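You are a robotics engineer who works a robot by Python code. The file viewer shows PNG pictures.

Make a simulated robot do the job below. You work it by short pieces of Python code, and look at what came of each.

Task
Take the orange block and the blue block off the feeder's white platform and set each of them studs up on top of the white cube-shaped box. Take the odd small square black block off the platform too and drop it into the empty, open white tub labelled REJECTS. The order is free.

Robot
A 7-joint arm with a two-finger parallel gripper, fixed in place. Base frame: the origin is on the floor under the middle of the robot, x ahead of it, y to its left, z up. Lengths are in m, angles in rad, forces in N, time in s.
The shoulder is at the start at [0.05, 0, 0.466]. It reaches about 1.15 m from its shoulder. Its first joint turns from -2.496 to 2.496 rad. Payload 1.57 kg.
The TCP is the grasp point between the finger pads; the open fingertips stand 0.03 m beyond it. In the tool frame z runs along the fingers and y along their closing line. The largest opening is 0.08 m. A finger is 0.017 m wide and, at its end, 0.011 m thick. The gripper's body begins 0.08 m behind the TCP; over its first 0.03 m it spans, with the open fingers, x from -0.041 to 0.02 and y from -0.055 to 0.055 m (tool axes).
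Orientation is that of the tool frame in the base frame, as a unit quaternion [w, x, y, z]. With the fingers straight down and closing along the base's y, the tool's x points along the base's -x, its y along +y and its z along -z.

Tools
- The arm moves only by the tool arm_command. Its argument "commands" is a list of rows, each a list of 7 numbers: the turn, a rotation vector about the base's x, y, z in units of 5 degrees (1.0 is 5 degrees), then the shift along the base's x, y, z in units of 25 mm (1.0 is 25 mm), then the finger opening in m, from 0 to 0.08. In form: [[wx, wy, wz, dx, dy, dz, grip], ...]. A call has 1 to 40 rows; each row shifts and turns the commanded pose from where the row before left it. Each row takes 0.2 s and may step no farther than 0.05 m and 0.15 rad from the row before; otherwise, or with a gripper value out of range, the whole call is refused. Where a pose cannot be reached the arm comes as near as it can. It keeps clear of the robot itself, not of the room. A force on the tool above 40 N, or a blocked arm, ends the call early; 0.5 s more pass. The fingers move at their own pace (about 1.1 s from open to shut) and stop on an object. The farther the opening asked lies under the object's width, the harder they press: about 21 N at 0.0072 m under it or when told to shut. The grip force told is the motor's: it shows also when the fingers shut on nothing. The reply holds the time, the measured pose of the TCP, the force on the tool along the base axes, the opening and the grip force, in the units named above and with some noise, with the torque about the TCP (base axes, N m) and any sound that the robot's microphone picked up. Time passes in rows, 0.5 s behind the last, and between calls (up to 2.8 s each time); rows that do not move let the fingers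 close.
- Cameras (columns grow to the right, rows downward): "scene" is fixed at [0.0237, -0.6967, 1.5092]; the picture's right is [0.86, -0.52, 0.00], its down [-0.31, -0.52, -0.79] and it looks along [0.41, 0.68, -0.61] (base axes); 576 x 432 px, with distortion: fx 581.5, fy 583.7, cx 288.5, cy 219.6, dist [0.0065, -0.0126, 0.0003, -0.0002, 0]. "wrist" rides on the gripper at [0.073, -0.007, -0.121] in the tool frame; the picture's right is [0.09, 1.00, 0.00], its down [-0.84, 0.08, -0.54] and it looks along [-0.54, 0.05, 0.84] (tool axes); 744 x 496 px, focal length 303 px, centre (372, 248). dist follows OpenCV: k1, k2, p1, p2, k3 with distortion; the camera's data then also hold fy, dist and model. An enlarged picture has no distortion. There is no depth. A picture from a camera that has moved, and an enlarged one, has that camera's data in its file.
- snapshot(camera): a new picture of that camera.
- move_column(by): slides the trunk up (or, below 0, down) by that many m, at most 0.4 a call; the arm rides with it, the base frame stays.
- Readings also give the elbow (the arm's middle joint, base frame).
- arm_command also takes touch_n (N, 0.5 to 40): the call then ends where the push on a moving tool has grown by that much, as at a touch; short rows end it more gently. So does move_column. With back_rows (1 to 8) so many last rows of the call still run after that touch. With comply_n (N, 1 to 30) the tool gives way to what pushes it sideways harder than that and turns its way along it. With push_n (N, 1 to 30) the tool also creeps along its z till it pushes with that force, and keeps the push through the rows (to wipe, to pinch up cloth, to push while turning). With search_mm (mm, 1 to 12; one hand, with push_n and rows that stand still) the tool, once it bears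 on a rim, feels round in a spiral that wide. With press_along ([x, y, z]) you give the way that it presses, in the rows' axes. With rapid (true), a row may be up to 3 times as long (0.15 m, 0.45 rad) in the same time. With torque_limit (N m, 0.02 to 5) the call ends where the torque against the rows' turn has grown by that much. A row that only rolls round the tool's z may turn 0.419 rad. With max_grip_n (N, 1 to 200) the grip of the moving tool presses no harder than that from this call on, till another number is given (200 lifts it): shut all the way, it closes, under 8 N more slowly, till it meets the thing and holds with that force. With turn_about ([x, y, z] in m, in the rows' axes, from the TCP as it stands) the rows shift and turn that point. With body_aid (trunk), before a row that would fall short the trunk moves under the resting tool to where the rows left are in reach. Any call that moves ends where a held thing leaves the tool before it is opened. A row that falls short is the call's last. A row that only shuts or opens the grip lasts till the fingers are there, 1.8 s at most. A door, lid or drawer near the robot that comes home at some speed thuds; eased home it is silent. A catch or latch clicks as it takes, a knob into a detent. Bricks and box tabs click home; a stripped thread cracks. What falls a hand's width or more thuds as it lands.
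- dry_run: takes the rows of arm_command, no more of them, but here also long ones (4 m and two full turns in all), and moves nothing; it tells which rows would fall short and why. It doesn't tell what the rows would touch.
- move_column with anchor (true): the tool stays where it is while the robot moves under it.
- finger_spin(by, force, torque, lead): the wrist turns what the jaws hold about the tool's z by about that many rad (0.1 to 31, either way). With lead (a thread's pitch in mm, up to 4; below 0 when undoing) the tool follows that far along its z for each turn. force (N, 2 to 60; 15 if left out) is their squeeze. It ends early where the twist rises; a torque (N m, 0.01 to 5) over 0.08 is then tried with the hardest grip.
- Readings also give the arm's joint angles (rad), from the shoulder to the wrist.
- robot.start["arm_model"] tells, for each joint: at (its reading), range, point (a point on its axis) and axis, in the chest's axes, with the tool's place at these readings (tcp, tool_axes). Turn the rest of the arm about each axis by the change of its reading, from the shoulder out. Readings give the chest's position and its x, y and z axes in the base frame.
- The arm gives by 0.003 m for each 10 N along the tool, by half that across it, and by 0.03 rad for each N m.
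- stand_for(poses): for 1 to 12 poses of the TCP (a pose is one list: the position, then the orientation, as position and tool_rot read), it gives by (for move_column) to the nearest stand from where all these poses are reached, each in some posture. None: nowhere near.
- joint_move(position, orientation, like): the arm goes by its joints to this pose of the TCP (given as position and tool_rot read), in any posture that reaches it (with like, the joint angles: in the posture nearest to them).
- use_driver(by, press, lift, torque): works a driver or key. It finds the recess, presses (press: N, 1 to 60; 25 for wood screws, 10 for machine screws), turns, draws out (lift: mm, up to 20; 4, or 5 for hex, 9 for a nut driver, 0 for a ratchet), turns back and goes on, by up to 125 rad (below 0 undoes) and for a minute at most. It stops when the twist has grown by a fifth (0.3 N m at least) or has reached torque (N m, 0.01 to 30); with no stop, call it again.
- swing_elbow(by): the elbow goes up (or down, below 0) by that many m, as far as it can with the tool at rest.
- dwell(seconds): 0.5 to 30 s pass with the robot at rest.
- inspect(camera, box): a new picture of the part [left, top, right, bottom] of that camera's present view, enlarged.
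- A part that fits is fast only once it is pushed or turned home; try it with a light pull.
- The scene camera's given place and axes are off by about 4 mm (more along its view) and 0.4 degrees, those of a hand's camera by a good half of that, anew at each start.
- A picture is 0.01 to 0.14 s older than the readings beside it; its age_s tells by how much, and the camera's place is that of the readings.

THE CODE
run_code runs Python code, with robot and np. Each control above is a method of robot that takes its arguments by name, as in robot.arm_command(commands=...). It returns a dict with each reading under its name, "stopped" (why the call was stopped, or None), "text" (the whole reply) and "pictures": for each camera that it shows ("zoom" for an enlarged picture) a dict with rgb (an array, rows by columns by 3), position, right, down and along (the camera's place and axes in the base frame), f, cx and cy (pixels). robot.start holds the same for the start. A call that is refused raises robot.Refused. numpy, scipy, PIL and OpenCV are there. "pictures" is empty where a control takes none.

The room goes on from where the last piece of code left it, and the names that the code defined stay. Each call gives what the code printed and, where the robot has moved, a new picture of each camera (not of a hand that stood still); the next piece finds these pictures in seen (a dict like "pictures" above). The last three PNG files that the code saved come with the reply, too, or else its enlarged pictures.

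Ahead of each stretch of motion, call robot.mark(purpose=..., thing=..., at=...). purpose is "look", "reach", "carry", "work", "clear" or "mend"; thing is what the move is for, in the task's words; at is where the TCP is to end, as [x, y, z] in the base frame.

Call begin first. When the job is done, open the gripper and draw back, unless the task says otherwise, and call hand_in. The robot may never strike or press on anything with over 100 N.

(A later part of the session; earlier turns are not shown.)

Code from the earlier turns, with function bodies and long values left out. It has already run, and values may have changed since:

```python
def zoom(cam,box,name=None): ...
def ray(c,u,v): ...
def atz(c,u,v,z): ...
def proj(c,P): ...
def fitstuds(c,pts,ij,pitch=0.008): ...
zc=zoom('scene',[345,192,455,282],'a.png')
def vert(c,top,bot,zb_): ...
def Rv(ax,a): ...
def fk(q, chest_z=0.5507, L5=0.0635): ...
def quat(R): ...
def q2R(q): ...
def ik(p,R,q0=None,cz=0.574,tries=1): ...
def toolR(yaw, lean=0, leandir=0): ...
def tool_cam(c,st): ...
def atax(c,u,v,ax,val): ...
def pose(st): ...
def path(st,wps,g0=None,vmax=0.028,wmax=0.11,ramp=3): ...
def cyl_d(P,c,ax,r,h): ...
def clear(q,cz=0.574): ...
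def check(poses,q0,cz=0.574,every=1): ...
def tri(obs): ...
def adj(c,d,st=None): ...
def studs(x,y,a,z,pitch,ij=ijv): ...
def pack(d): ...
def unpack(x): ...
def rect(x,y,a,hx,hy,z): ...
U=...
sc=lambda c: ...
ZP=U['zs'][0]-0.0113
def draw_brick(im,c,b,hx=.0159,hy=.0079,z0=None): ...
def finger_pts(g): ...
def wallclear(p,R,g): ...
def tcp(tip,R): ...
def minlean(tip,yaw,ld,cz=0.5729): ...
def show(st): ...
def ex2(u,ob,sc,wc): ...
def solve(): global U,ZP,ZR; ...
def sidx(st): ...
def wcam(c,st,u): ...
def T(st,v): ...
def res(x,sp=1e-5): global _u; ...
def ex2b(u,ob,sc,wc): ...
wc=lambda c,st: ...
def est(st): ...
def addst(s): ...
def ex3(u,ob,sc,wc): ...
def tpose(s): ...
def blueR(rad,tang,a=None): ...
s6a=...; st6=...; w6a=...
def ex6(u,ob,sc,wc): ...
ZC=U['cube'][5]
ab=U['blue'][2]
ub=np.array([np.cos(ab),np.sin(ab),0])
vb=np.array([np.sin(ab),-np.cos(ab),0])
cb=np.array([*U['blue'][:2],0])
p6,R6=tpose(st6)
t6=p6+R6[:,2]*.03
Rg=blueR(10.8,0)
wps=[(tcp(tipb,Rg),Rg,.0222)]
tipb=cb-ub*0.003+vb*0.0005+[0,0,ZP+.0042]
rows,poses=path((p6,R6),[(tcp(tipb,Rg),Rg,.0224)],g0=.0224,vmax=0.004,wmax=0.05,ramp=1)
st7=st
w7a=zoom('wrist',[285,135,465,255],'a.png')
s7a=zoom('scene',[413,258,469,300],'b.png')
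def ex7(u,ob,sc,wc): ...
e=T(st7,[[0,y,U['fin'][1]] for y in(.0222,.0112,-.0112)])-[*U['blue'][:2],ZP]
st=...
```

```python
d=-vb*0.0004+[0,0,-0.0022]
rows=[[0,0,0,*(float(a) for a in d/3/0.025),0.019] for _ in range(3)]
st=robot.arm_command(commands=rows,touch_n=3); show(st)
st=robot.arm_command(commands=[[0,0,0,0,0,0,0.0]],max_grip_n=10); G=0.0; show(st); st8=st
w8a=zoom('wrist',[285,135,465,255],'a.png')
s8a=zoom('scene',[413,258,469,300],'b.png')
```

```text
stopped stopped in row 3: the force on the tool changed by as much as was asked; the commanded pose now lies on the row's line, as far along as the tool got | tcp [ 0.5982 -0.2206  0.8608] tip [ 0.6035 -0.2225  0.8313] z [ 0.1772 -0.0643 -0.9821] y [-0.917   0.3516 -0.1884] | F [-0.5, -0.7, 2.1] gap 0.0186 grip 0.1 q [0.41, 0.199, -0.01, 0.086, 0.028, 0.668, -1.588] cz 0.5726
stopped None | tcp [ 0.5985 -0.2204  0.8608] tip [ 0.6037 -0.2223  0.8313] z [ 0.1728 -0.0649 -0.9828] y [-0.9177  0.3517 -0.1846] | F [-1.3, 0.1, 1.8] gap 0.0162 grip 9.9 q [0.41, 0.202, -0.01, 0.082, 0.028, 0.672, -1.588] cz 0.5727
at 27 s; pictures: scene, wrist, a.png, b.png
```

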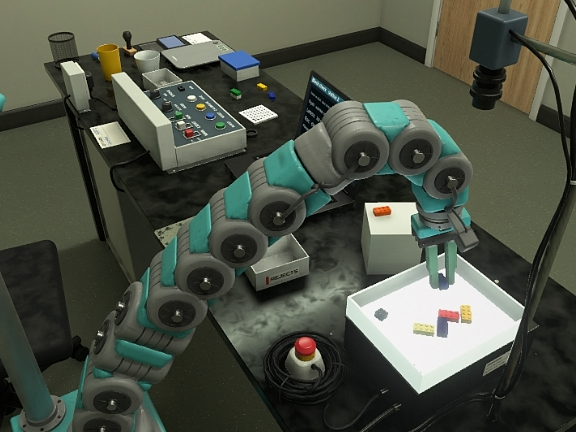

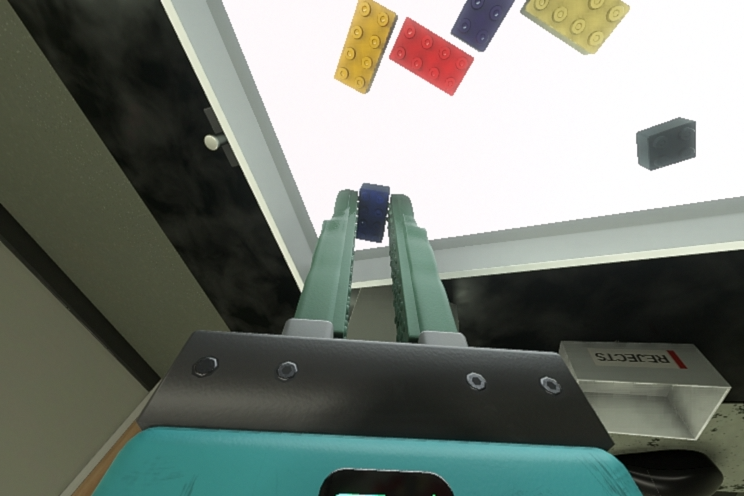

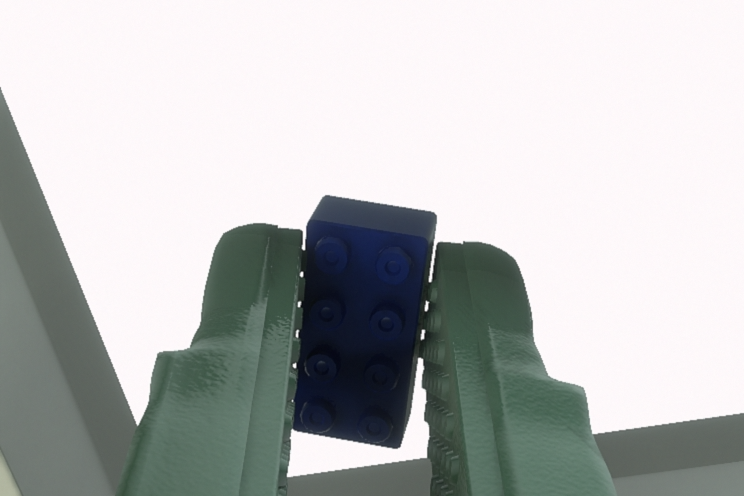

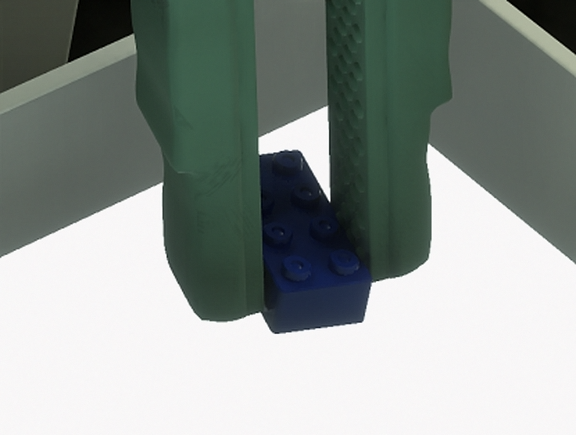

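```python
p,R=pose(st); tip0=p+R[:,2]*.03
Rp=blueR(12,0,82); tipp=np.array([0.634,-0.066,ZC+0.005])
robot.mark(purpose='carry',thing='blue block',at=[float(a) for a in tcp(tipp,Rp)])
Ra=blueR(16,0)
rows,poses=path(st,[(tcp(tip0+[-.001,0,.028],Ra),Ra,0)],vmax=0.011,wmax=0.05,ramp=2)
check(poses,st['joint angles'],.5727); print([round(float(wallclear(*p,.0162)[0]),4) for p in poses])
dr=robot.dry_run(commands=rows)['text']; print(dr)
if 'every row' in dr:
    st=robot.arm_command(commands=rows); show(st); st9=st
    w9a=zoom('wrist',[285,135,465,255],'a.png')
    s9a=zoom('scene',[413,246,469,288],'b.png')
```

```text
0 tip [ 0.6035 -0.2223  0.836 ] err 0.0000 [ 0.41  0.2  -0.01  0.09  0.03  0.67 -1.59] lens 0.049 pole 0.077
1 tip [ 0.6032 -0.2224  0.8453] err 0.0000 [ 0.42  0.19 -0.02  0.09  0.04  0.66 -1.59] lens 0.050 pole 0.078
2 tip [ 0.6029 -0.2223  0.8546] err 0.0000 [ 0.43  0.18 -0.02  0.1   0.05  0.65 -1.59] lens 0.052 pole 0.079
3 tip [ 0.6027 -0.2223  0.8593] err 0.0000 [ 0.43  0.18 -0.02  0.1   0.05  0.64 -1.59] lens 0.054 pole 0.080
[0.0078, 0.0097, 0.0105, 0.0109]
every row is in reach
stopped None | tcp [ 0.596  -0.2219  0.8877] tip [ 0.6037 -0.2248  0.8589] z [ 0.2568 -0.0972 -0.9616] y [-0.8983  0.3429 -0.2746] | F [-0.1, 0.6, 0.4] gap 0.0162 grip 10.4 q [0.408, 0.178, -0.009, 0.096, 0.026, 0.648, -1.592] cz 0.5726
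at 28 s; pictures: scene, wrist, a.png, b.png
```

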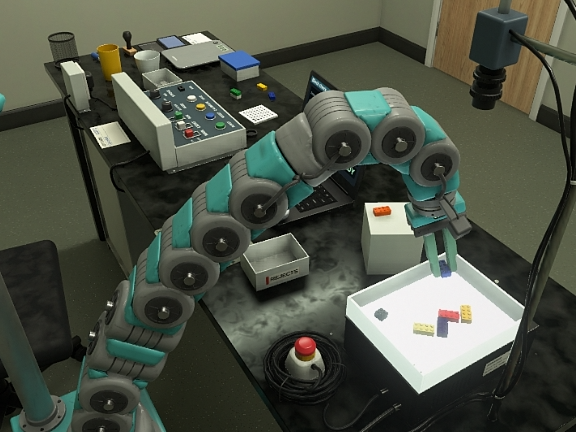

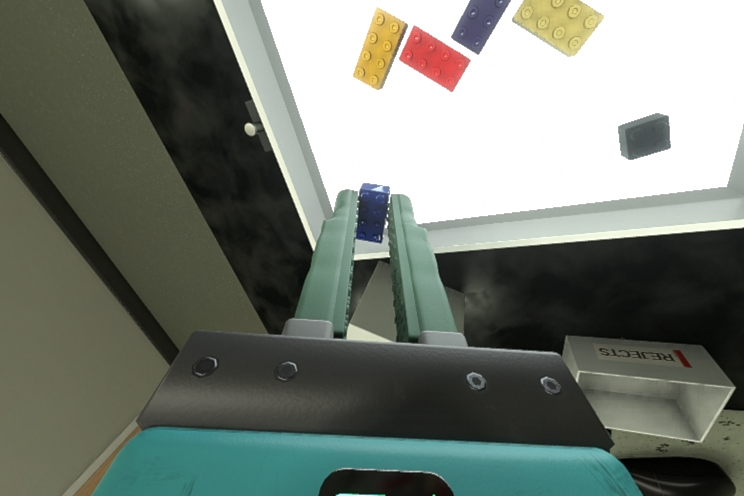

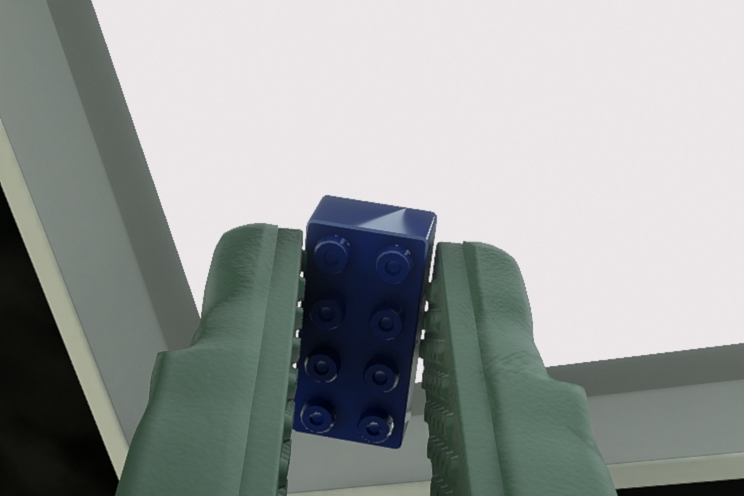

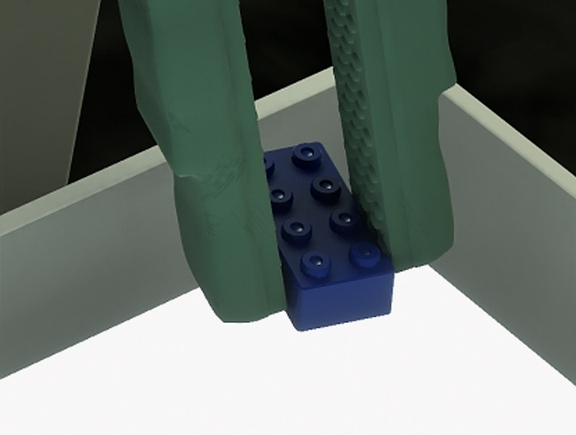

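```python
p,R=pose(st); tip0=p+R[:,2]*.03
tipp=np.array([0.635,-0.070,ZC+0.005])
Ra=blueR(20,0); Rb=blueR(21.5,0,73); Rc=blueR(19.5,0,79); Rd=blueR(13.7,0,82)
wps=[(tcp([tip0[0],tip0[1]+.003,.883],Ra),Ra,0),(tcp([.611,-.185,.891],Rb),Rb,0),(tcp([.629,-.10,.878],Rc),Rc,0),(tcp(tipp+[0,0,.008],Rd),Rd,0)]
rows,poses=path(st,wps,vmax=0.018,wmax=0.06,ramp=3)
check(poses,st['joint angles'],.5726); print([round(float(wallclear(*p,.0162)[0]),4) for p in poses])
dr=robot.dry_run(commands=rows)['text']; print(dr)
if 'every row' in dr:
    st=robot.arm_command(commands=rows); show(st); st10=st
    w10a=zoom('wrist',[225,110,525,310],'a.png')
    s10a=zoom('scene',[360,190,432,244],'b.png')
```

```text
0 tip [ 0.6034 -0.2248  0.8663] err 0.0000 [ 0.41  0.17 -0.01  0.1   0.03  0.64 -1.59] lens 0.052 pole 0.079
1 tip [ 0.6035 -0.2233  0.8788] err 0.0000 [ 0.41  0.17 -0.01  0.1   0.03  0.63 -1.59] lens 0.047 pole 0.082
2 tip [ 0.6048 -0.2157  0.8865] err 0.0000 [ 0.4   0.16 -0.01  0.11  0.04  0.62 -1.59] lens 0.047 pole 0.090
3 tip [ 0.6087 -0.1966  0.8903] err 0.0000 [ 0.39  0.15 -0.02  0.12  0.05  0.62 -1.59] lens 0.057 pole 0.107
4 tip [ 0.6123 -0.1784  0.8909] err 0.0000 [ 0.37  0.15 -0.02  0.12  0.06  0.61 -1.59] lens 0.068 pole 0.124
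5 tip [ 0.6158 -0.161   0.8899] err 0.0000 [ 0.35  0.15 -0.03  0.12  0.08  0.61 -1.59] lens 0.082 pole 0.140
6 tip [ 0.6194 -0.1435  0.8878] err 0.0000 [ 0.34  0.14 -0.04  0.12  0.09  0.61 -1.58] lens 0.096 pole 0.156
7 tip [ 0.623  -0.1264  0.8847] err 0.0000 [ 0.32  0.15 -0.05  0.13  0.1   0.61 -1.57] lens 0.111 pole 0.173
8 tip [ 0.6266 -0.1102  0.881 ] err 0.0000 [ 0.31  0.15 -0.05  0.12  0.11  0.62 -1.56] lens 0.126 pole 0.188
9 tip [ 0.63   -0.0955  0.8761] err 0.0000 [ 0.29  0.15 -0.06  0.12  0.12  0.62 -1.55] lens 0.136 pole 0.202
10 tip [ 0.6327 -0.0822  0.8656] err 0.0000 [ 0.28  0.16 -0.06  0.11  0.13  0.64 -1.55] lens 0.145 pole 0.215
11 tip [ 0.6343 -0.074   0.8565] err 0.0000 [ 0.27  0.17 -0.07  0.1   0.13  0.65 -1.55] lens 0.151 pole 0.222
12 tip [ 0.635  -0.07    0.8518] err 0.0000 [ 0.27  0.18 -0.07  0.09  0.14  0.66 -1.54] lens 0.154 pole 0.226
[0.0139, 0.0158, 0.0173, 0.0202, 0.0232, 0.0339, 0.0474, 0.0605, 0.0739, 0.0869, 0.0987, 0.1069, 0.111]
every row is in reach
stopped None | tcp [ 0.6279 -0.0672  0.883 ] tip [ 0.6351 -0.0682  0.8539] z [ 0.2398 -0.0333 -0.9703] y [-0.9612  0.1324 -0.2421] | F [0.4, 0.4, -0.2] gap 0.0162 grip 9.5 q [0.257, 0.178, -0.065, 0.096, 0.131, 0.656, -1.546] cz 0.5726
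at 31 s; pictures: scene, wrist, a.png, b.png
```

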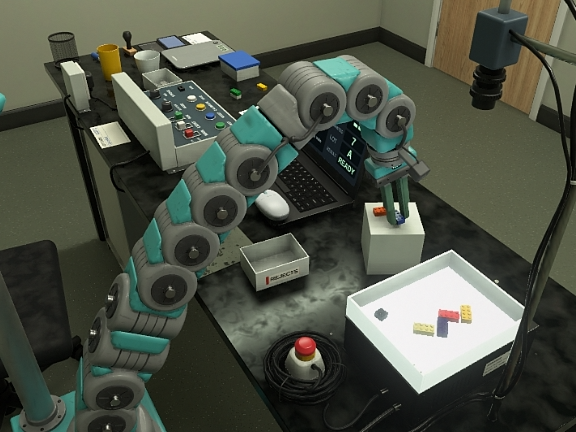

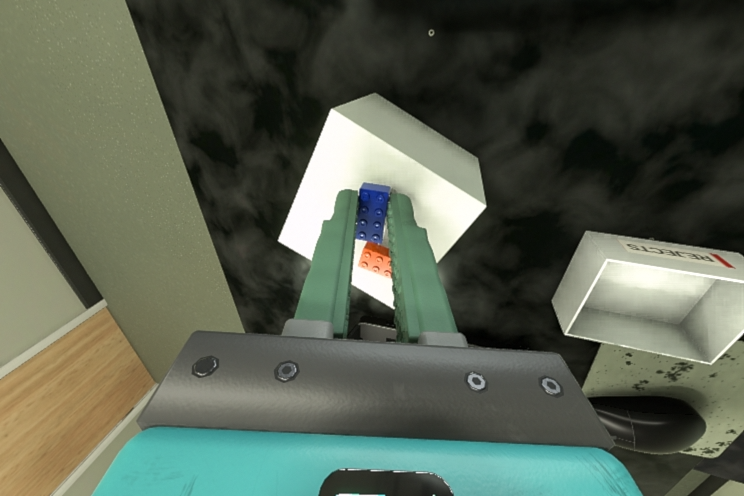

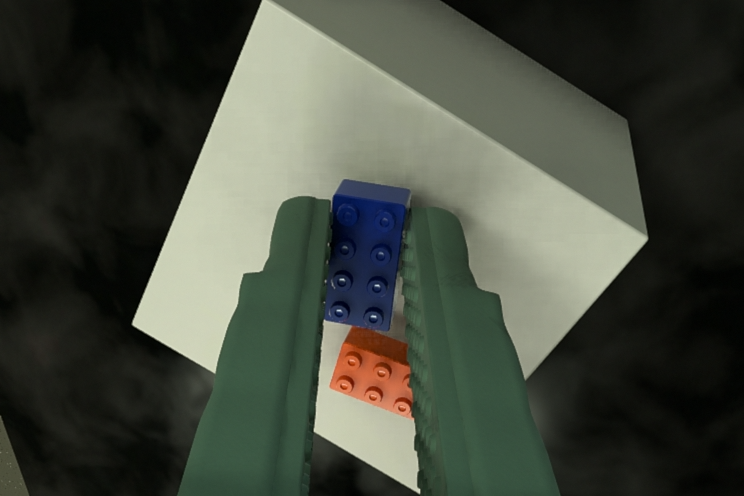

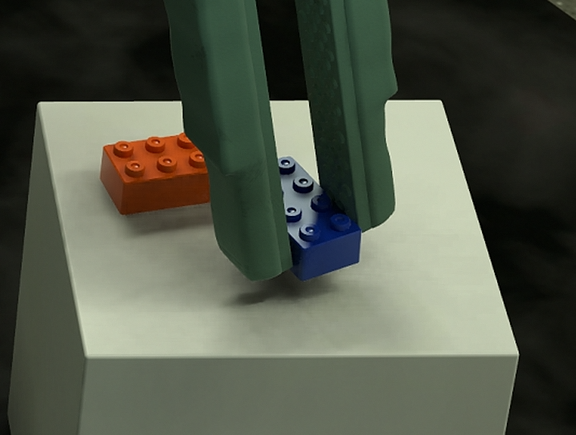

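```python
W10=seen['wrist']
p,R=pose(st); tip=p+R[:,2]*.03
Rp=blueR(12,0,82)
rows,poses=path(st,[(tcp(tip+[0,-.0005,-.0105],Rp),Rp,0)],vmax=0.0025,wmax=0.05,ramp=1)
dr=robot.dry_run(commands=rows)['text']; print(dr,len(rows))
if 'every row' in dr:
    st=robot.arm_command(commands=rows,touch_n=2.5); show(st); st11=st
    s11a=zoom('scene',[372,200,420,236],'a.png')
    w11=zoom('wrist',[285,145,465,265],'b.png')
    w11t=zoom('wrist',[534,225,744,365],'c.png')
```

```text
every row is in reach 5
stopped stopped in row 5: the force on the tool changed by as much as was asked; the commanded pose now lies on the row's line, as far along as the tool got | tcp [ 0.6277 -0.0663  0.8747] tip [ 0.6338 -0.0672  0.8453] z [ 0.2024 -0.0293 -0.9789] y [-0.9698  0.1331 -0.2045] | F [-2.2, -0.5, 0.7] gap 0.0162 grip 10.5 q [0.257, 0.187, -0.065, 0.089, 0.129, 0.67, -1.541] cz 0.5726
at 33 s; pictures: scene, wrist, a.png, b.png, c.png
```

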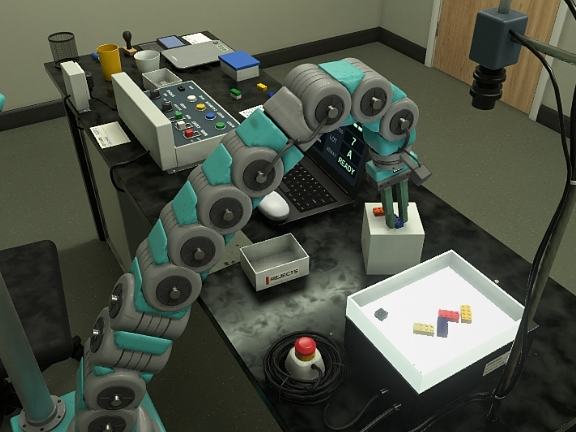

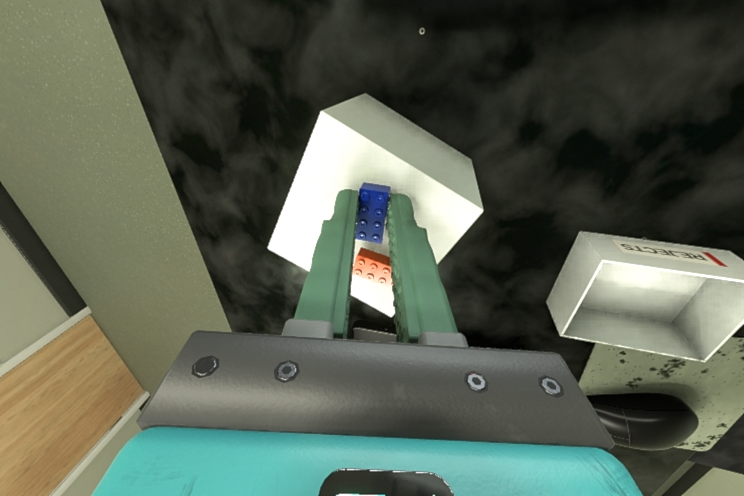

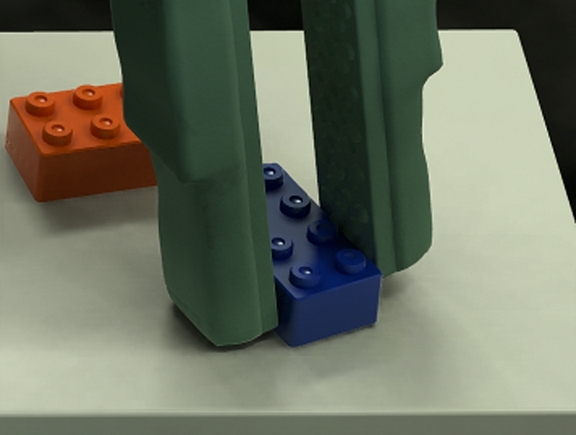

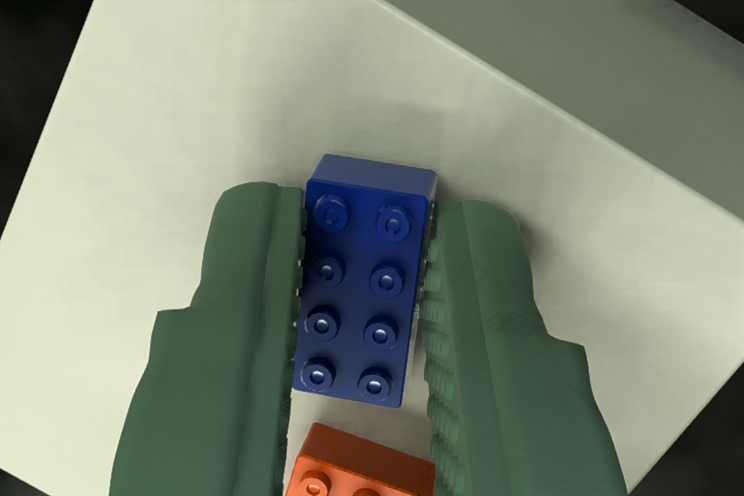

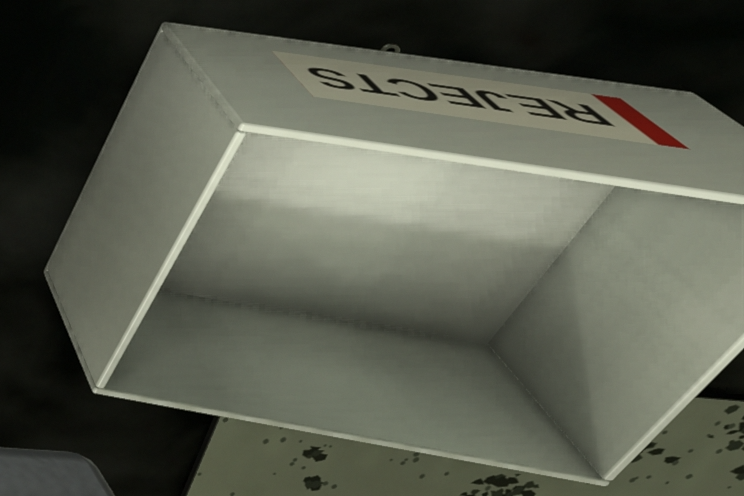

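```python
p,R=pose(st); tip=p+R[:,2]*.03
ak=np.degrees(U['black'][2]); ck=np.array([*U['black'][:2],0])
Rk=toolR(90+ak,5,-68); tipk=ck+[0,0,ZP+.0028]
Ra=blueR(16.5,0,82); Rb=toolR(90,18,-20); Rc=toolR(99,13,-35); Rd=toolR(90+ak,7.5,-50)
wps_k=[(tcp(tip+[-.003,0,.022],Ra),Ra,.025),(tcp([.56,-.145,.889],Rb),Rb,.025),(tcp(ck+[.009,.007,.879],Rc),Rc,.025),(tcp(tipk+[0,0,.016],Rd),Rd,.025)]
rows,poses=path(st,wps_k,g0=.025,vmax=0.021,wmax=0.08,ramp=3)
check(poses,st['joint angles'],.5726); print([round(float(wallclear(*p,.025)[0]),4) for p in poses], wallclear(tcp(tipk,Rk),Rk,.025))
print(ik(tcp(tipk,Rk),Rk,[.5,.11,0,.18,0,.66,-2.26],.5726))
print(robot.dry_run(commands=rows)['text'])
```

```text
0 tip [ 0.6334 -0.0671  0.8535] err 0.0000 [ 0.27  0.18 -0.07  0.09  0.14  0.66 -1.54] lens 0.155 pole 0.229
1 tip [ 0.6312 -0.0672  0.8667] err 0.0000 [ 0.27  0.16 -0.07  0.11  0.14  0.64 -1.55] lens 0.155 pole 0.228
2 tip [ 0.6224 -0.0721  0.8742] err 0.0000 [ 0.27  0.16 -0.07  0.11  0.14  0.64 -1.57] lens 0.154 pole 0.224
3 tip [ 0.6096 -0.0854  0.8803] err 0.0000 [ 0.29  0.14 -0.07  0.12  0.12  0.64 -1.62] lens 0.147 pole 0.211
4 tip [ 0.5944 -0.1038  0.8848] err 0.0000 [ 0.31  0.13 -0.06  0.14  0.1   0.63 -1.69] lens 0.132 pole 0.194
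5 tip [ 0.5784 -0.1237  0.8877] err 0.0000 [ 0.32  0.11 -0.05  0.15  0.08  0.63 -1.77] lens 0.116 pole 0.176
6 tip [ 0.5629 -0.1418  0.889 ] err 0.0000 [ 0.34  0.1  -0.04  0.17  0.06  0.62 -1.84] lens 0.104 pole 0.160
7 tip [ 0.5477 -0.1576  0.8888] err 0.0000 [ 0.36  0.09 -0.03  0.18  0.04  0.61 -1.91] lens 0.098 pole 0.147
8 tip [ 0.5301 -0.1749  0.8879] err 0.0000 [ 0.37  0.08 -0.01  0.19  0.02  0.61 -1.98] lens 0.094 pole 0.133
9 tip [ 0.5123 -0.1919  0.8862] err 0.0000 [ 0.39  0.07 -0.    0.2  -0.01  0.61 -2.05] lens 0.094 pole 0.121
10 tip [ 0.4966 -0.207   0.8836] err 0.0000 [ 0.4   0.07  0.01  0.2  -0.04  0.62 -2.11] lens 0.097 pole 0.112
11 tip [ 0.4851 -0.2181  0.8803] err 0.0000 [ 0.41  0.07  0.01  0.2  -0.06  0.63 -2.17] lens 0.097 pole 0.104
12 tip [ 0.4785 -0.2244  0.8701] err 0.0000 [ 0.42  0.08  0.01  0.2  -0.08  0.64 -2.2 ] lens 0.096 pole 0.097
13 tip [ 0.4749 -0.2269  0.854 ] err 0.0000 [ 0.42  0.09  0.01  0.2  -0.09  0.64 -2.22] lens 0.098 pole 0.092
14 tip [ 0.4737 -0.2277  0.8455] err 0.0000 [ 0.42  0.09  0.01  0.21 -0.09  0.64 -2.23] lens 0.099 pole 0.089
[0.1136, 0.1138, 0.11, 0.0989, 0.0827, 0.0631, 0.0459, 0.0319, 0.0206, 0.017, 0.0155, 0.0212, 0.0184, 0.013, 0.0112] (np.float64(0.007467871211168597), np.float64(0.8283484489191377))
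(array([ 0.5005,  0.1007, -0.0248,  0.2036, -0.0097,  0.6526, -2.2521]), np.float64(1.4522988463810946e-09))
every row is in reach
at 33 s; pictures: scene, wrist
```

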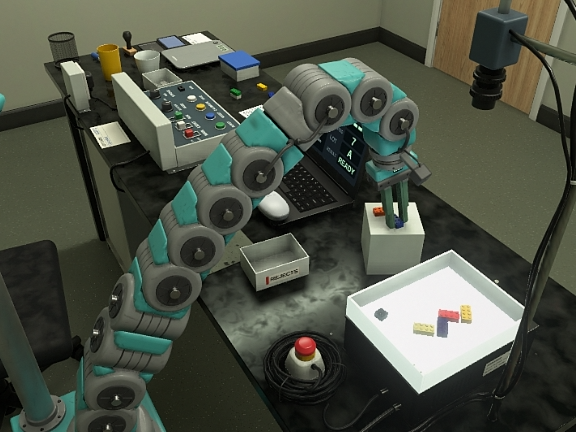

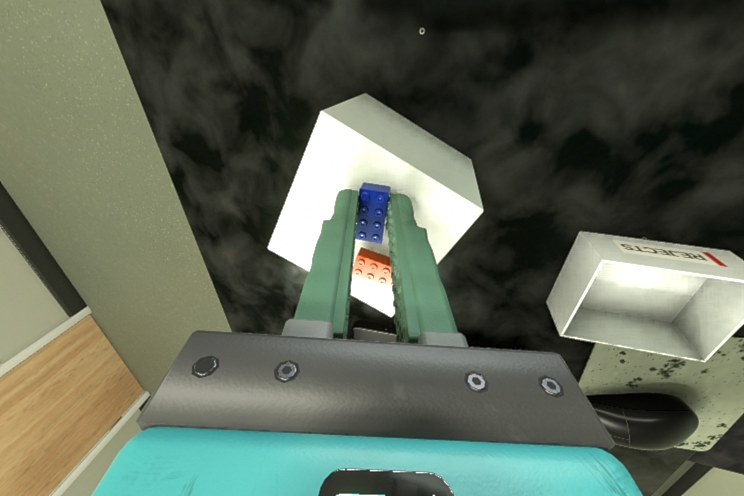

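```python
robot.mark(purpose='clear',thing='blue block',at=[float(a) for a in wps_k[0][0]])
st=robot.arm_command(commands=[[0,0,0,0,0,0.02,0.024],[0,0,0,0,0,0,0.024]]); G=0.024; show(st)
if st['finger_gap']>0.021:
    robot.mark(purpose='reach',thing='small square black block',at=[float(a) for a in tcp(tipk,Rk)])
    rows,poses=path(st,[(w[0],w[1],.024) for w in wps_k],vmax=0.021,wmax=0.08,ramp=3)
    st=robot.arm_command(commands=rows); show(st); st12=st
    w12a=zoom('wrist',[285,135,465,255],'a.png')
    s12a=zoom('scene',[346,276,418,330],'b.png')
    s12b=zoom('scene',[352,190,432,250],'c.png')
```

```text
stopped None | tcp [ 0.6286 -0.0665  0.8745] tip [ 0.635  -0.0675  0.8452] z [ 0.212  -0.0343 -0.9767] y [-0.9676  0.1326 -0.2146] | F [0.9, -0.4, 3.7] gap 0.0263 grip 0.0 q [0.257, 0.183, -0.066, 0.094, 0.129, 0.663, -1.545] cz 0.5727
stopped None | tcp [ 0.4711 -0.2258  0.8734] tip [ 0.4736 -0.2287  0.8436] z [ 0.0841 -0.0957 -0.9919] y [-0.98   -0.188  -0.0649] | F [-0.3, 0.1, 0.5] gap 0.0233 grip 0.1 q [0.393, 0.089, 0.031, 0.208, -0.122, 0.641, -2.218] cz 0.5726
at 38 s; pictures: scene, wrist, a.png, b.png, c.png
```

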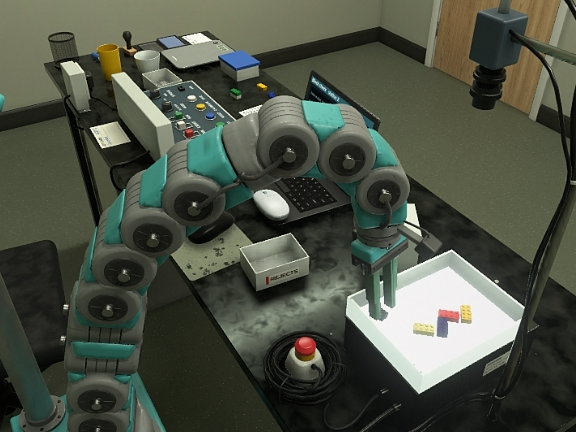

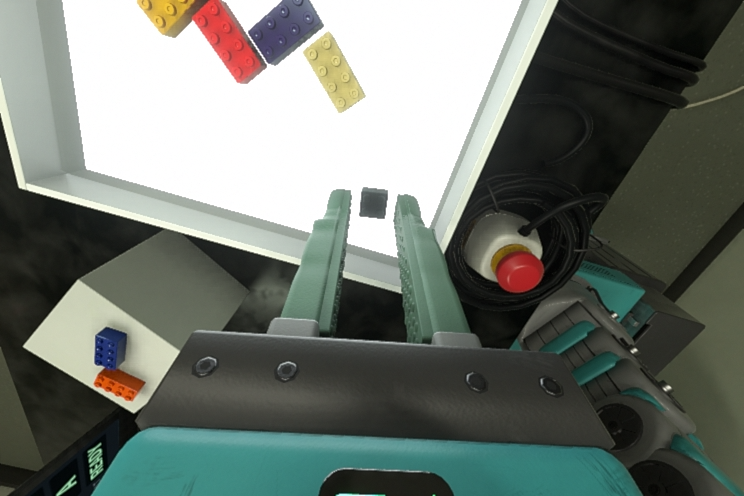

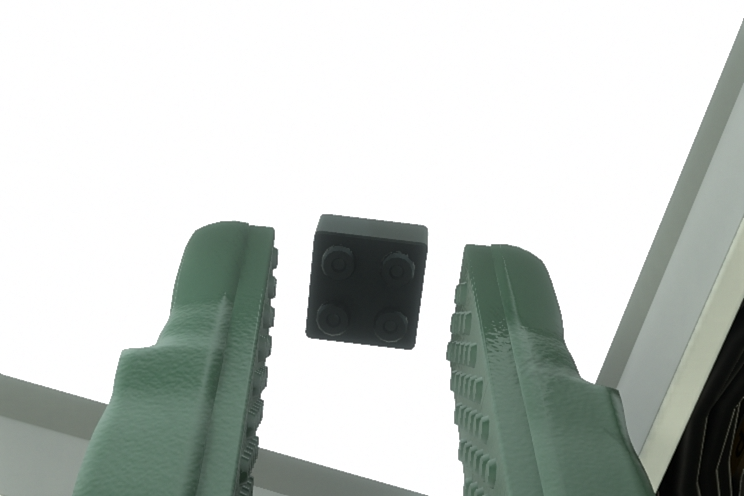

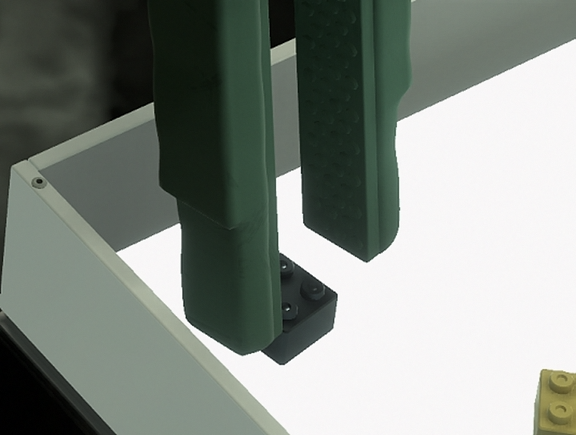

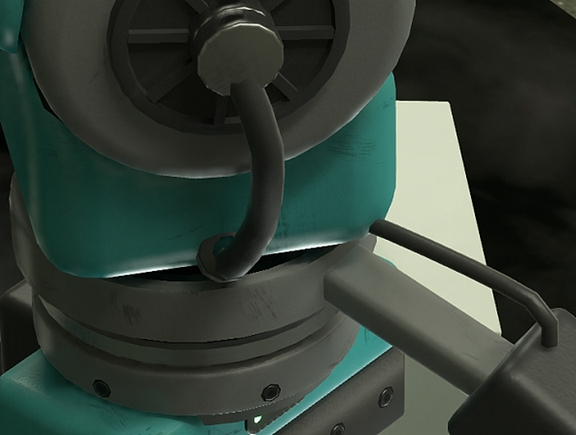

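```python
G=0.024
rows,poses=path(st,[(tcp(tipk,Rk),Rk,G)],vmax=0.0045,wmax=0.05,ramp=1)
st=robot.arm_command(commands=rows,touch_n=4); show(st)
p,R=pose(st); tip0=p+R[:,2]*.03
if tip0[2]<ZP+.0055:
    st=robot.arm_command(commands=[[0,0,0,0,0,0,0.0]],max_grip_n=12); G=0.0; show(st)
    zoom('wrist',[285,135,465,255],'a.png')
    p,R=pose(st); tip0=p+R[:,2]*.03
    ct=np.array([*U['tub'][:2],0])
    Ra=toolR(101,11,-40); Rb=toolR(98,12.5,-22); Rc=toolR(88,4,0); Rt=toolR(85,0,0)
    wps_t=[(tcp(tip0+[0,.001,.046],Ra),Ra,0),(tcp([.463,-.17,.888],Rb),Rb,0),(tcp(ct+[.004,-.018,.825],Rc),Rc,0),(tcp(ct+[0,0,.762],Rt),Rt,0)]
    rows,poses=path(st,wps_t,vmax=0.024,wmax=0.08,ramp=3)
    check(poses,st['joint angles'],.5726); print([round(float(wallclear(*p,.0155)[0]),4) for p in poses])
    print(robot.dry_run(commands=rows)['text'])
```

```text
stopped None | tcp [ 0.4729 -0.226   0.8594] tip [ 0.4738 -0.2284  0.8295] z [ 0.0293 -0.0808 -0.9963] y [-0.9802 -0.1977 -0.0128] | F [0.8, -0.1, -0.1] gap 0.0233 grip 0.0 q [0.389, 0.101, 0.028, 0.201, -0.127, 0.656, -2.229] cz 0.5726
stopped None | tcp [ 0.4726 -0.2262  0.859 ] tip [ 0.4733 -0.2286  0.8291] z [ 0.0236 -0.0814 -0.9964] y [-0.9806 -0.196  -0.0073] | F [0.3, -1.0, 0.9] gap 0.0157 grip 10.1 q [0.389, 0.103, 0.028, 0.201, -0.127, 0.658, -2.229] cz 0.5727
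0 tip [ 0.4738 -0.2289  0.8393] err 0.0000 [ 0.39  0.1   0.03  0.2  -0.13  0.66 -2.23] lens 0.097 pole 0.085
1 tip [ 0.4741 -0.2289  0.8578] err 0.0000 [ 0.39  0.09  0.03  0.19 -0.13  0.65 -2.23] lens 0.093 pole 0.090
2 tip [ 0.4733 -0.2276  0.8752] err 0.0000 [ 0.39  0.08  0.03  0.19 -0.12  0.65 -2.23] lens 0.095 pole 0.096
3 tip [ 0.4701 -0.2124  0.8827] err 0.0000 [ 0.37  0.07  0.03  0.2  -0.11  0.64 -2.19] lens 0.104 pole 0.112
4 tip [ 0.4654 -0.1843  0.8873] err 0.0000 [ 0.35  0.05  0.03  0.22 -0.07  0.64 -2.12] lens 0.117 pole 0.138
5 tip [ 0.4613 -0.1598  0.8878] err 0.0000 [ 0.34  0.04  0.01  0.23 -0.03  0.64 -2.06] lens 0.129 pole 0.160
6 tip [ 0.4573 -0.1354  0.8856] err 0.0000 [ 0.32  0.03  0.    0.24 -0.    0.63 -2.  ] lens 0.142 pole 0.183
7 tip [ 0.4532 -0.1097  0.8815] err 0.0000 [ 0.3   0.02 -0.02  0.25  0.04  0.63 -1.94] lens 0.159 pole 0.206
8 tip [ 0.4492 -0.0835  0.8756] err 0.0000 [ 0.28  0.01 -0.03  0.26  0.08  0.63 -1.88] lens 0.177 pole 0.230
9 tip [ 0.4453 -0.058   0.8681] err 0.0000 [ 0.26  0.01 -0.05  0.27  0.12  0.63 -1.82] lens 0.197 pole 0.253
10 tip [ 0.4417 -0.0341  0.8593] err 0.0000 [ 0.23  0.   -0.07  0.28  0.15  0.63 -1.76] lens 0.216 pole 0.275
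11 tip [ 0.4385 -0.013   0.8493] err 0.0000 [ 0.2  -0.   -0.08  0.29  0.18  0.62 -1.71] lens 0.234 pole 0.294
12 tip [0.4358 0.0044 0.8385] err 0.0000 [ 0.18 -0.   -0.09  0.3   0.2   0.62 -1.66] lens 0.251 pole 0.310
13 tip [0.4338 0.017  0.8268] err 0.0000 [ 0.16 -0.   -0.1   0.31  0.23  0.62 -1.62] lens 0.264 pole 0.322
14 tip [0.4322 0.0256 0.8112] err 0.0000 [ 0.16 -0.   -0.12  0.32  0.25  0.61 -1.6 ] lens 0.275 pole 0.330
15 tip [0.4307 0.0324 0.788 ] err 0.0000 [ 0.16 -0.   -0.14  0.34  0.3   0.59 -1.6 ] lens 0.286 pole 0.336
16 tip [0.4299 0.0355 0.7707] err 0.0000 [ 0.17 -0.01 -0.16  0.35  0.33  0.58 -1.6 ] lens 0.292 pole 0.339
17 tip [0.4295 0.0365 0.762 ] err 0.0000 [ 0.17 -0.   -0.17  0.36  0.34  0.57 -1.6 ] lens 0.295 pole 0.340
[0.0127, 0.0174, 0.0195, 0.0196, 0.0217, 0.0304, 0.0499, 0.0737, 0.0991, 0.1247, 0.149, 0.1704, 0.1876, 0.1998, 0.2079, 0.2142, 0.217, 0.2179]
every row is in reach
at 40 s; pictures: scene, wrist, a.png
```

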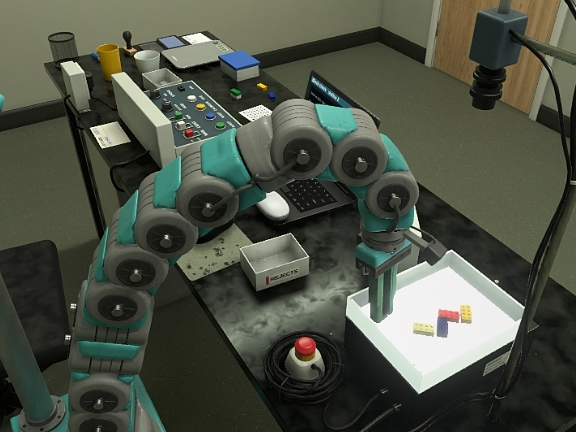

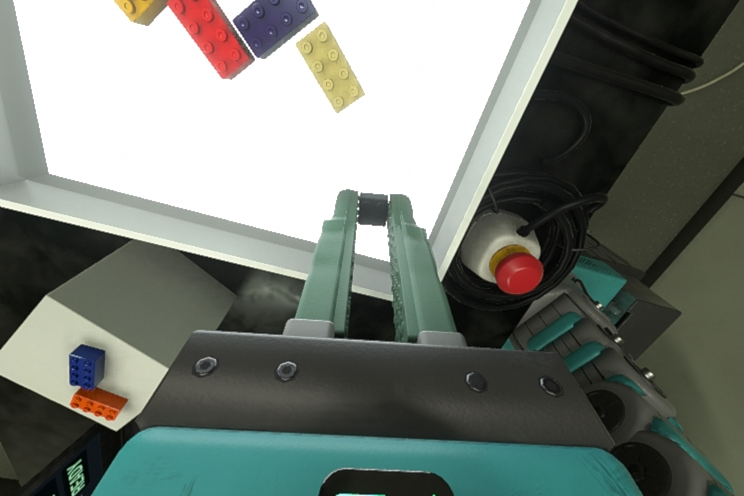

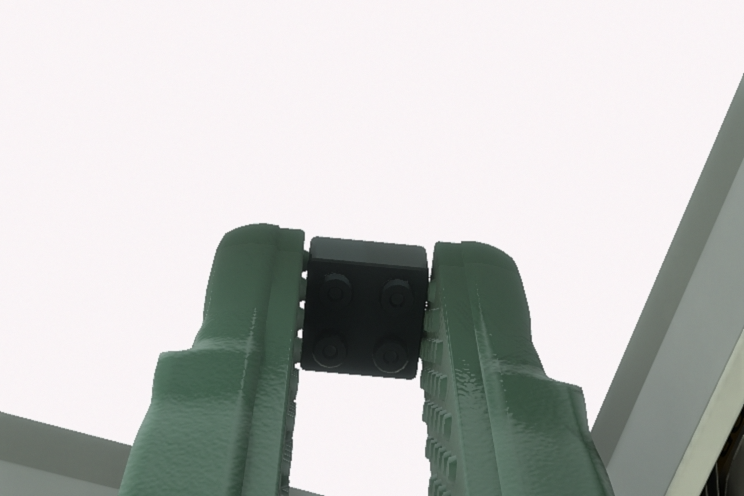

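```python
robot.mark(purpose='carry',thing='small square black block',at=[float(a) for a in wps_t[-1][0]])
st=robot.arm_command(commands=rows); show(st)
zoom('scene',[225,215,325,295],'a.png')
```

```text
stopped None | tcp [0.4299 0.0373 0.7927] tip [0.43   0.0373 0.7627] z [ 0.0042 -0.0016 -1.    ] y [-0.9963  0.0862 -0.0043] | F [-0.4, -0.6, 0.2] gap 0.0157 grip 9.9 q [0.164, -0.005, -0.168, 0.358, 0.337, 0.571, -1.604] cz 0.5732
at 44 s; pictures: scene, wrist, a.png
```

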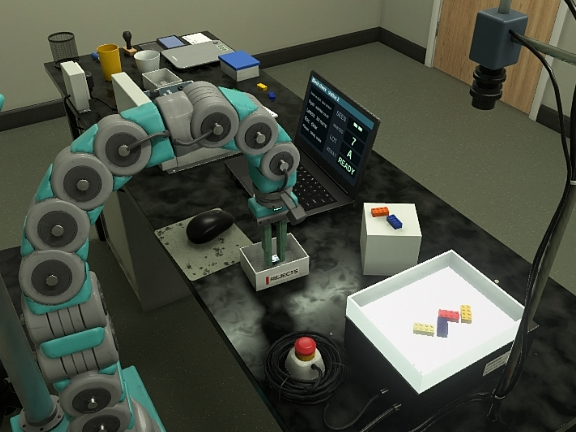

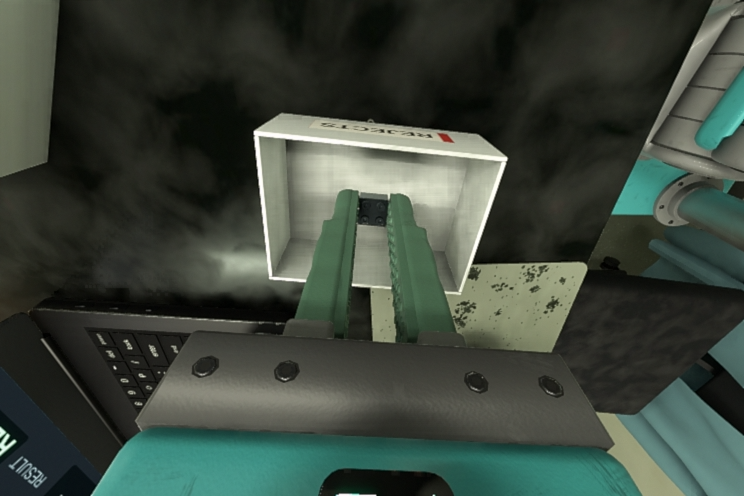

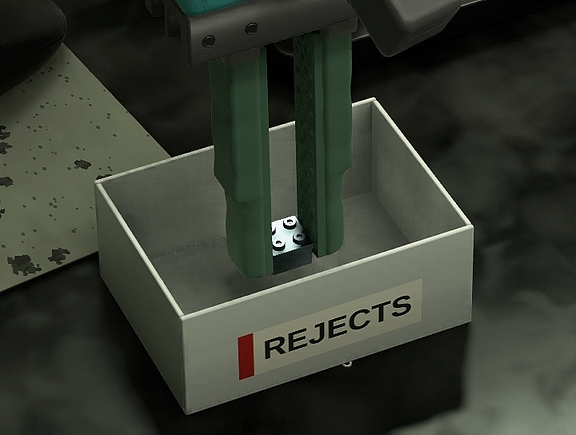

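```python
p,R=pose(st)
Re=toolR(85,5,0); pe=np.array([0.395,0.035,0.905])
robot.mark(purpose='clear',thing='small square black block',at=[float(a) for a in pe])
st=robot.arm_command(commands=[[0,0,0,0,0,0,0.034]]); G=0.034; show(st)
rows,poses=path(st,[(p+[-.002,0,.05],Rt,.034),(pe,Re,.08)],vmax=0.024,wmax=0.08,ramp=2)
dr=robot.dry_run(commands=rows)['text']; print(dr)
if 'every row' in dr:
    st=robot.arm_command(commands=rows); G=.08; show(st)
fa=zoom('scene',[345,192,455,282],'a.png')
fb=zoom('wrist',[200,70,470,250],'b.png')
fc=zoom('scene',[335,240,545,400],'c.png')
```

```text
stopped None | tcp [0.4307 0.0363 0.7932] tip [0.4308 0.0363 0.7632] z [ 0.0042 -0.0016 -1.    ] y [-0.9963  0.0862 -0.0043] | F [0.6, -0.3, 0.7] gap 0.0337 grip 0.0 q [0.166, -0.005, -0.166, 0.358, 0.335, 0.571, -1.604] cz 0.5732
every row is in reach
stopped None | tcp [0.3933 0.0372 0.9047] tip [0.396  0.0373 0.8748] z [ 0.0892  0.0033 -0.996 ] y [-0.9924  0.085  -0.0886] | F [0.3, -0.5, -0.4] gap 0.0799 grip 0.0 q [0.202, -0.024, -0.119, 0.274, 0.29, 0.672, -1.557] cz 0.5732
at 48 s; pictures: scene, wrist, a.png, b.png, c.png
```

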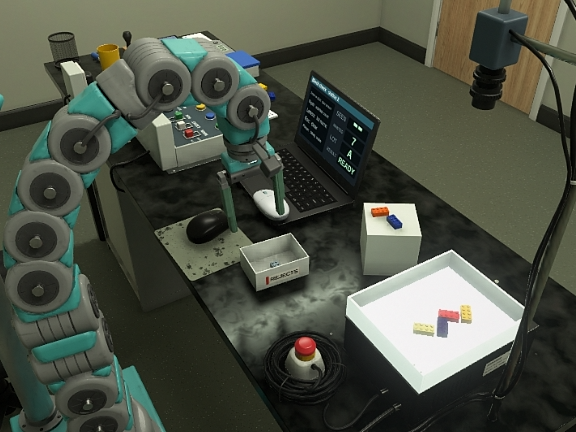

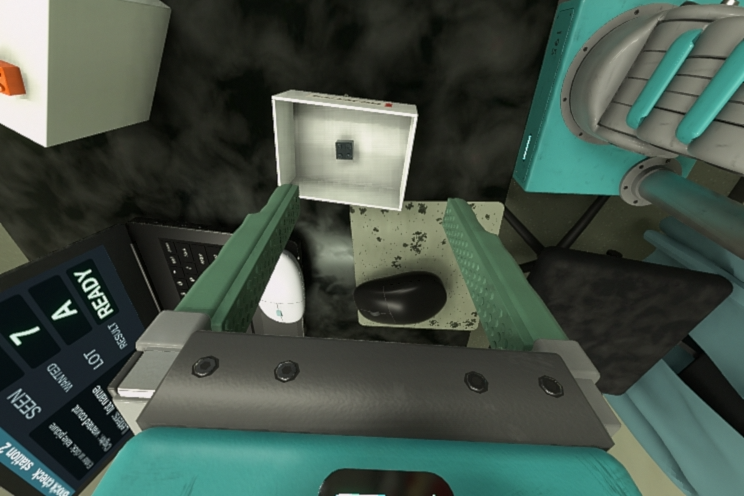

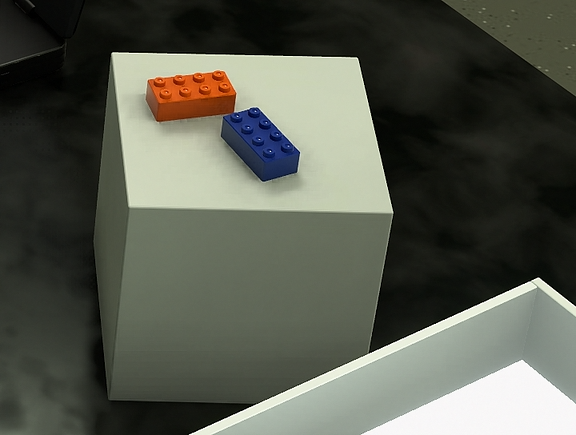

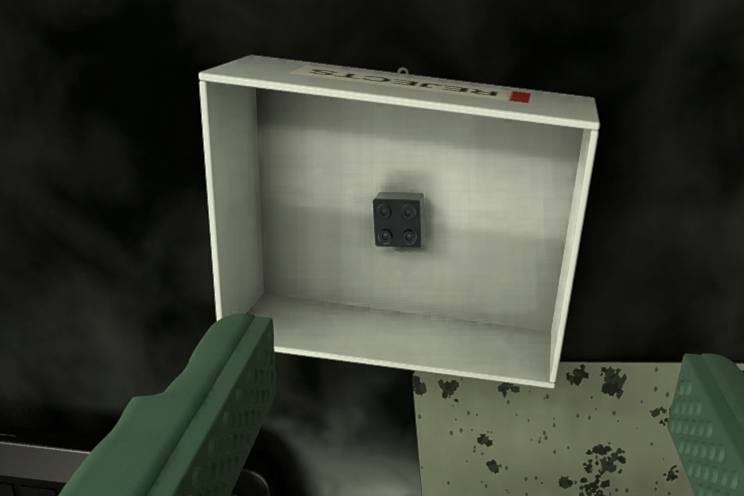

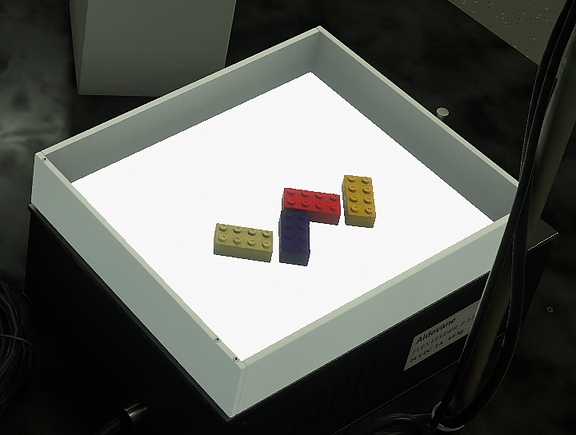

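```python
A=np.array([atz(sc(zc),*p,ZC) for p in [(146,206),(408,204),(361,50),(117,51)]])
B=np.array([atz(sc(fa),*p,ZC) for p in [(129,208),(393,213),(358,57),(111,52)]])
ang=lambda C:np.degrees(np.arctan2(*(C[1]-C[0]+C[2]-C[3])[[1,0]]))
print('shift',B.mean(0)-A.mean(0),'turn',ang(B)-ang(A))
```

```text
shift [-0.0053 -0.0003  0.    ] turn -2.407517763803707
at 48 s; pictures: none, as the robot has not moved
```

Request:
hand_in()

```text
Handed in.
```

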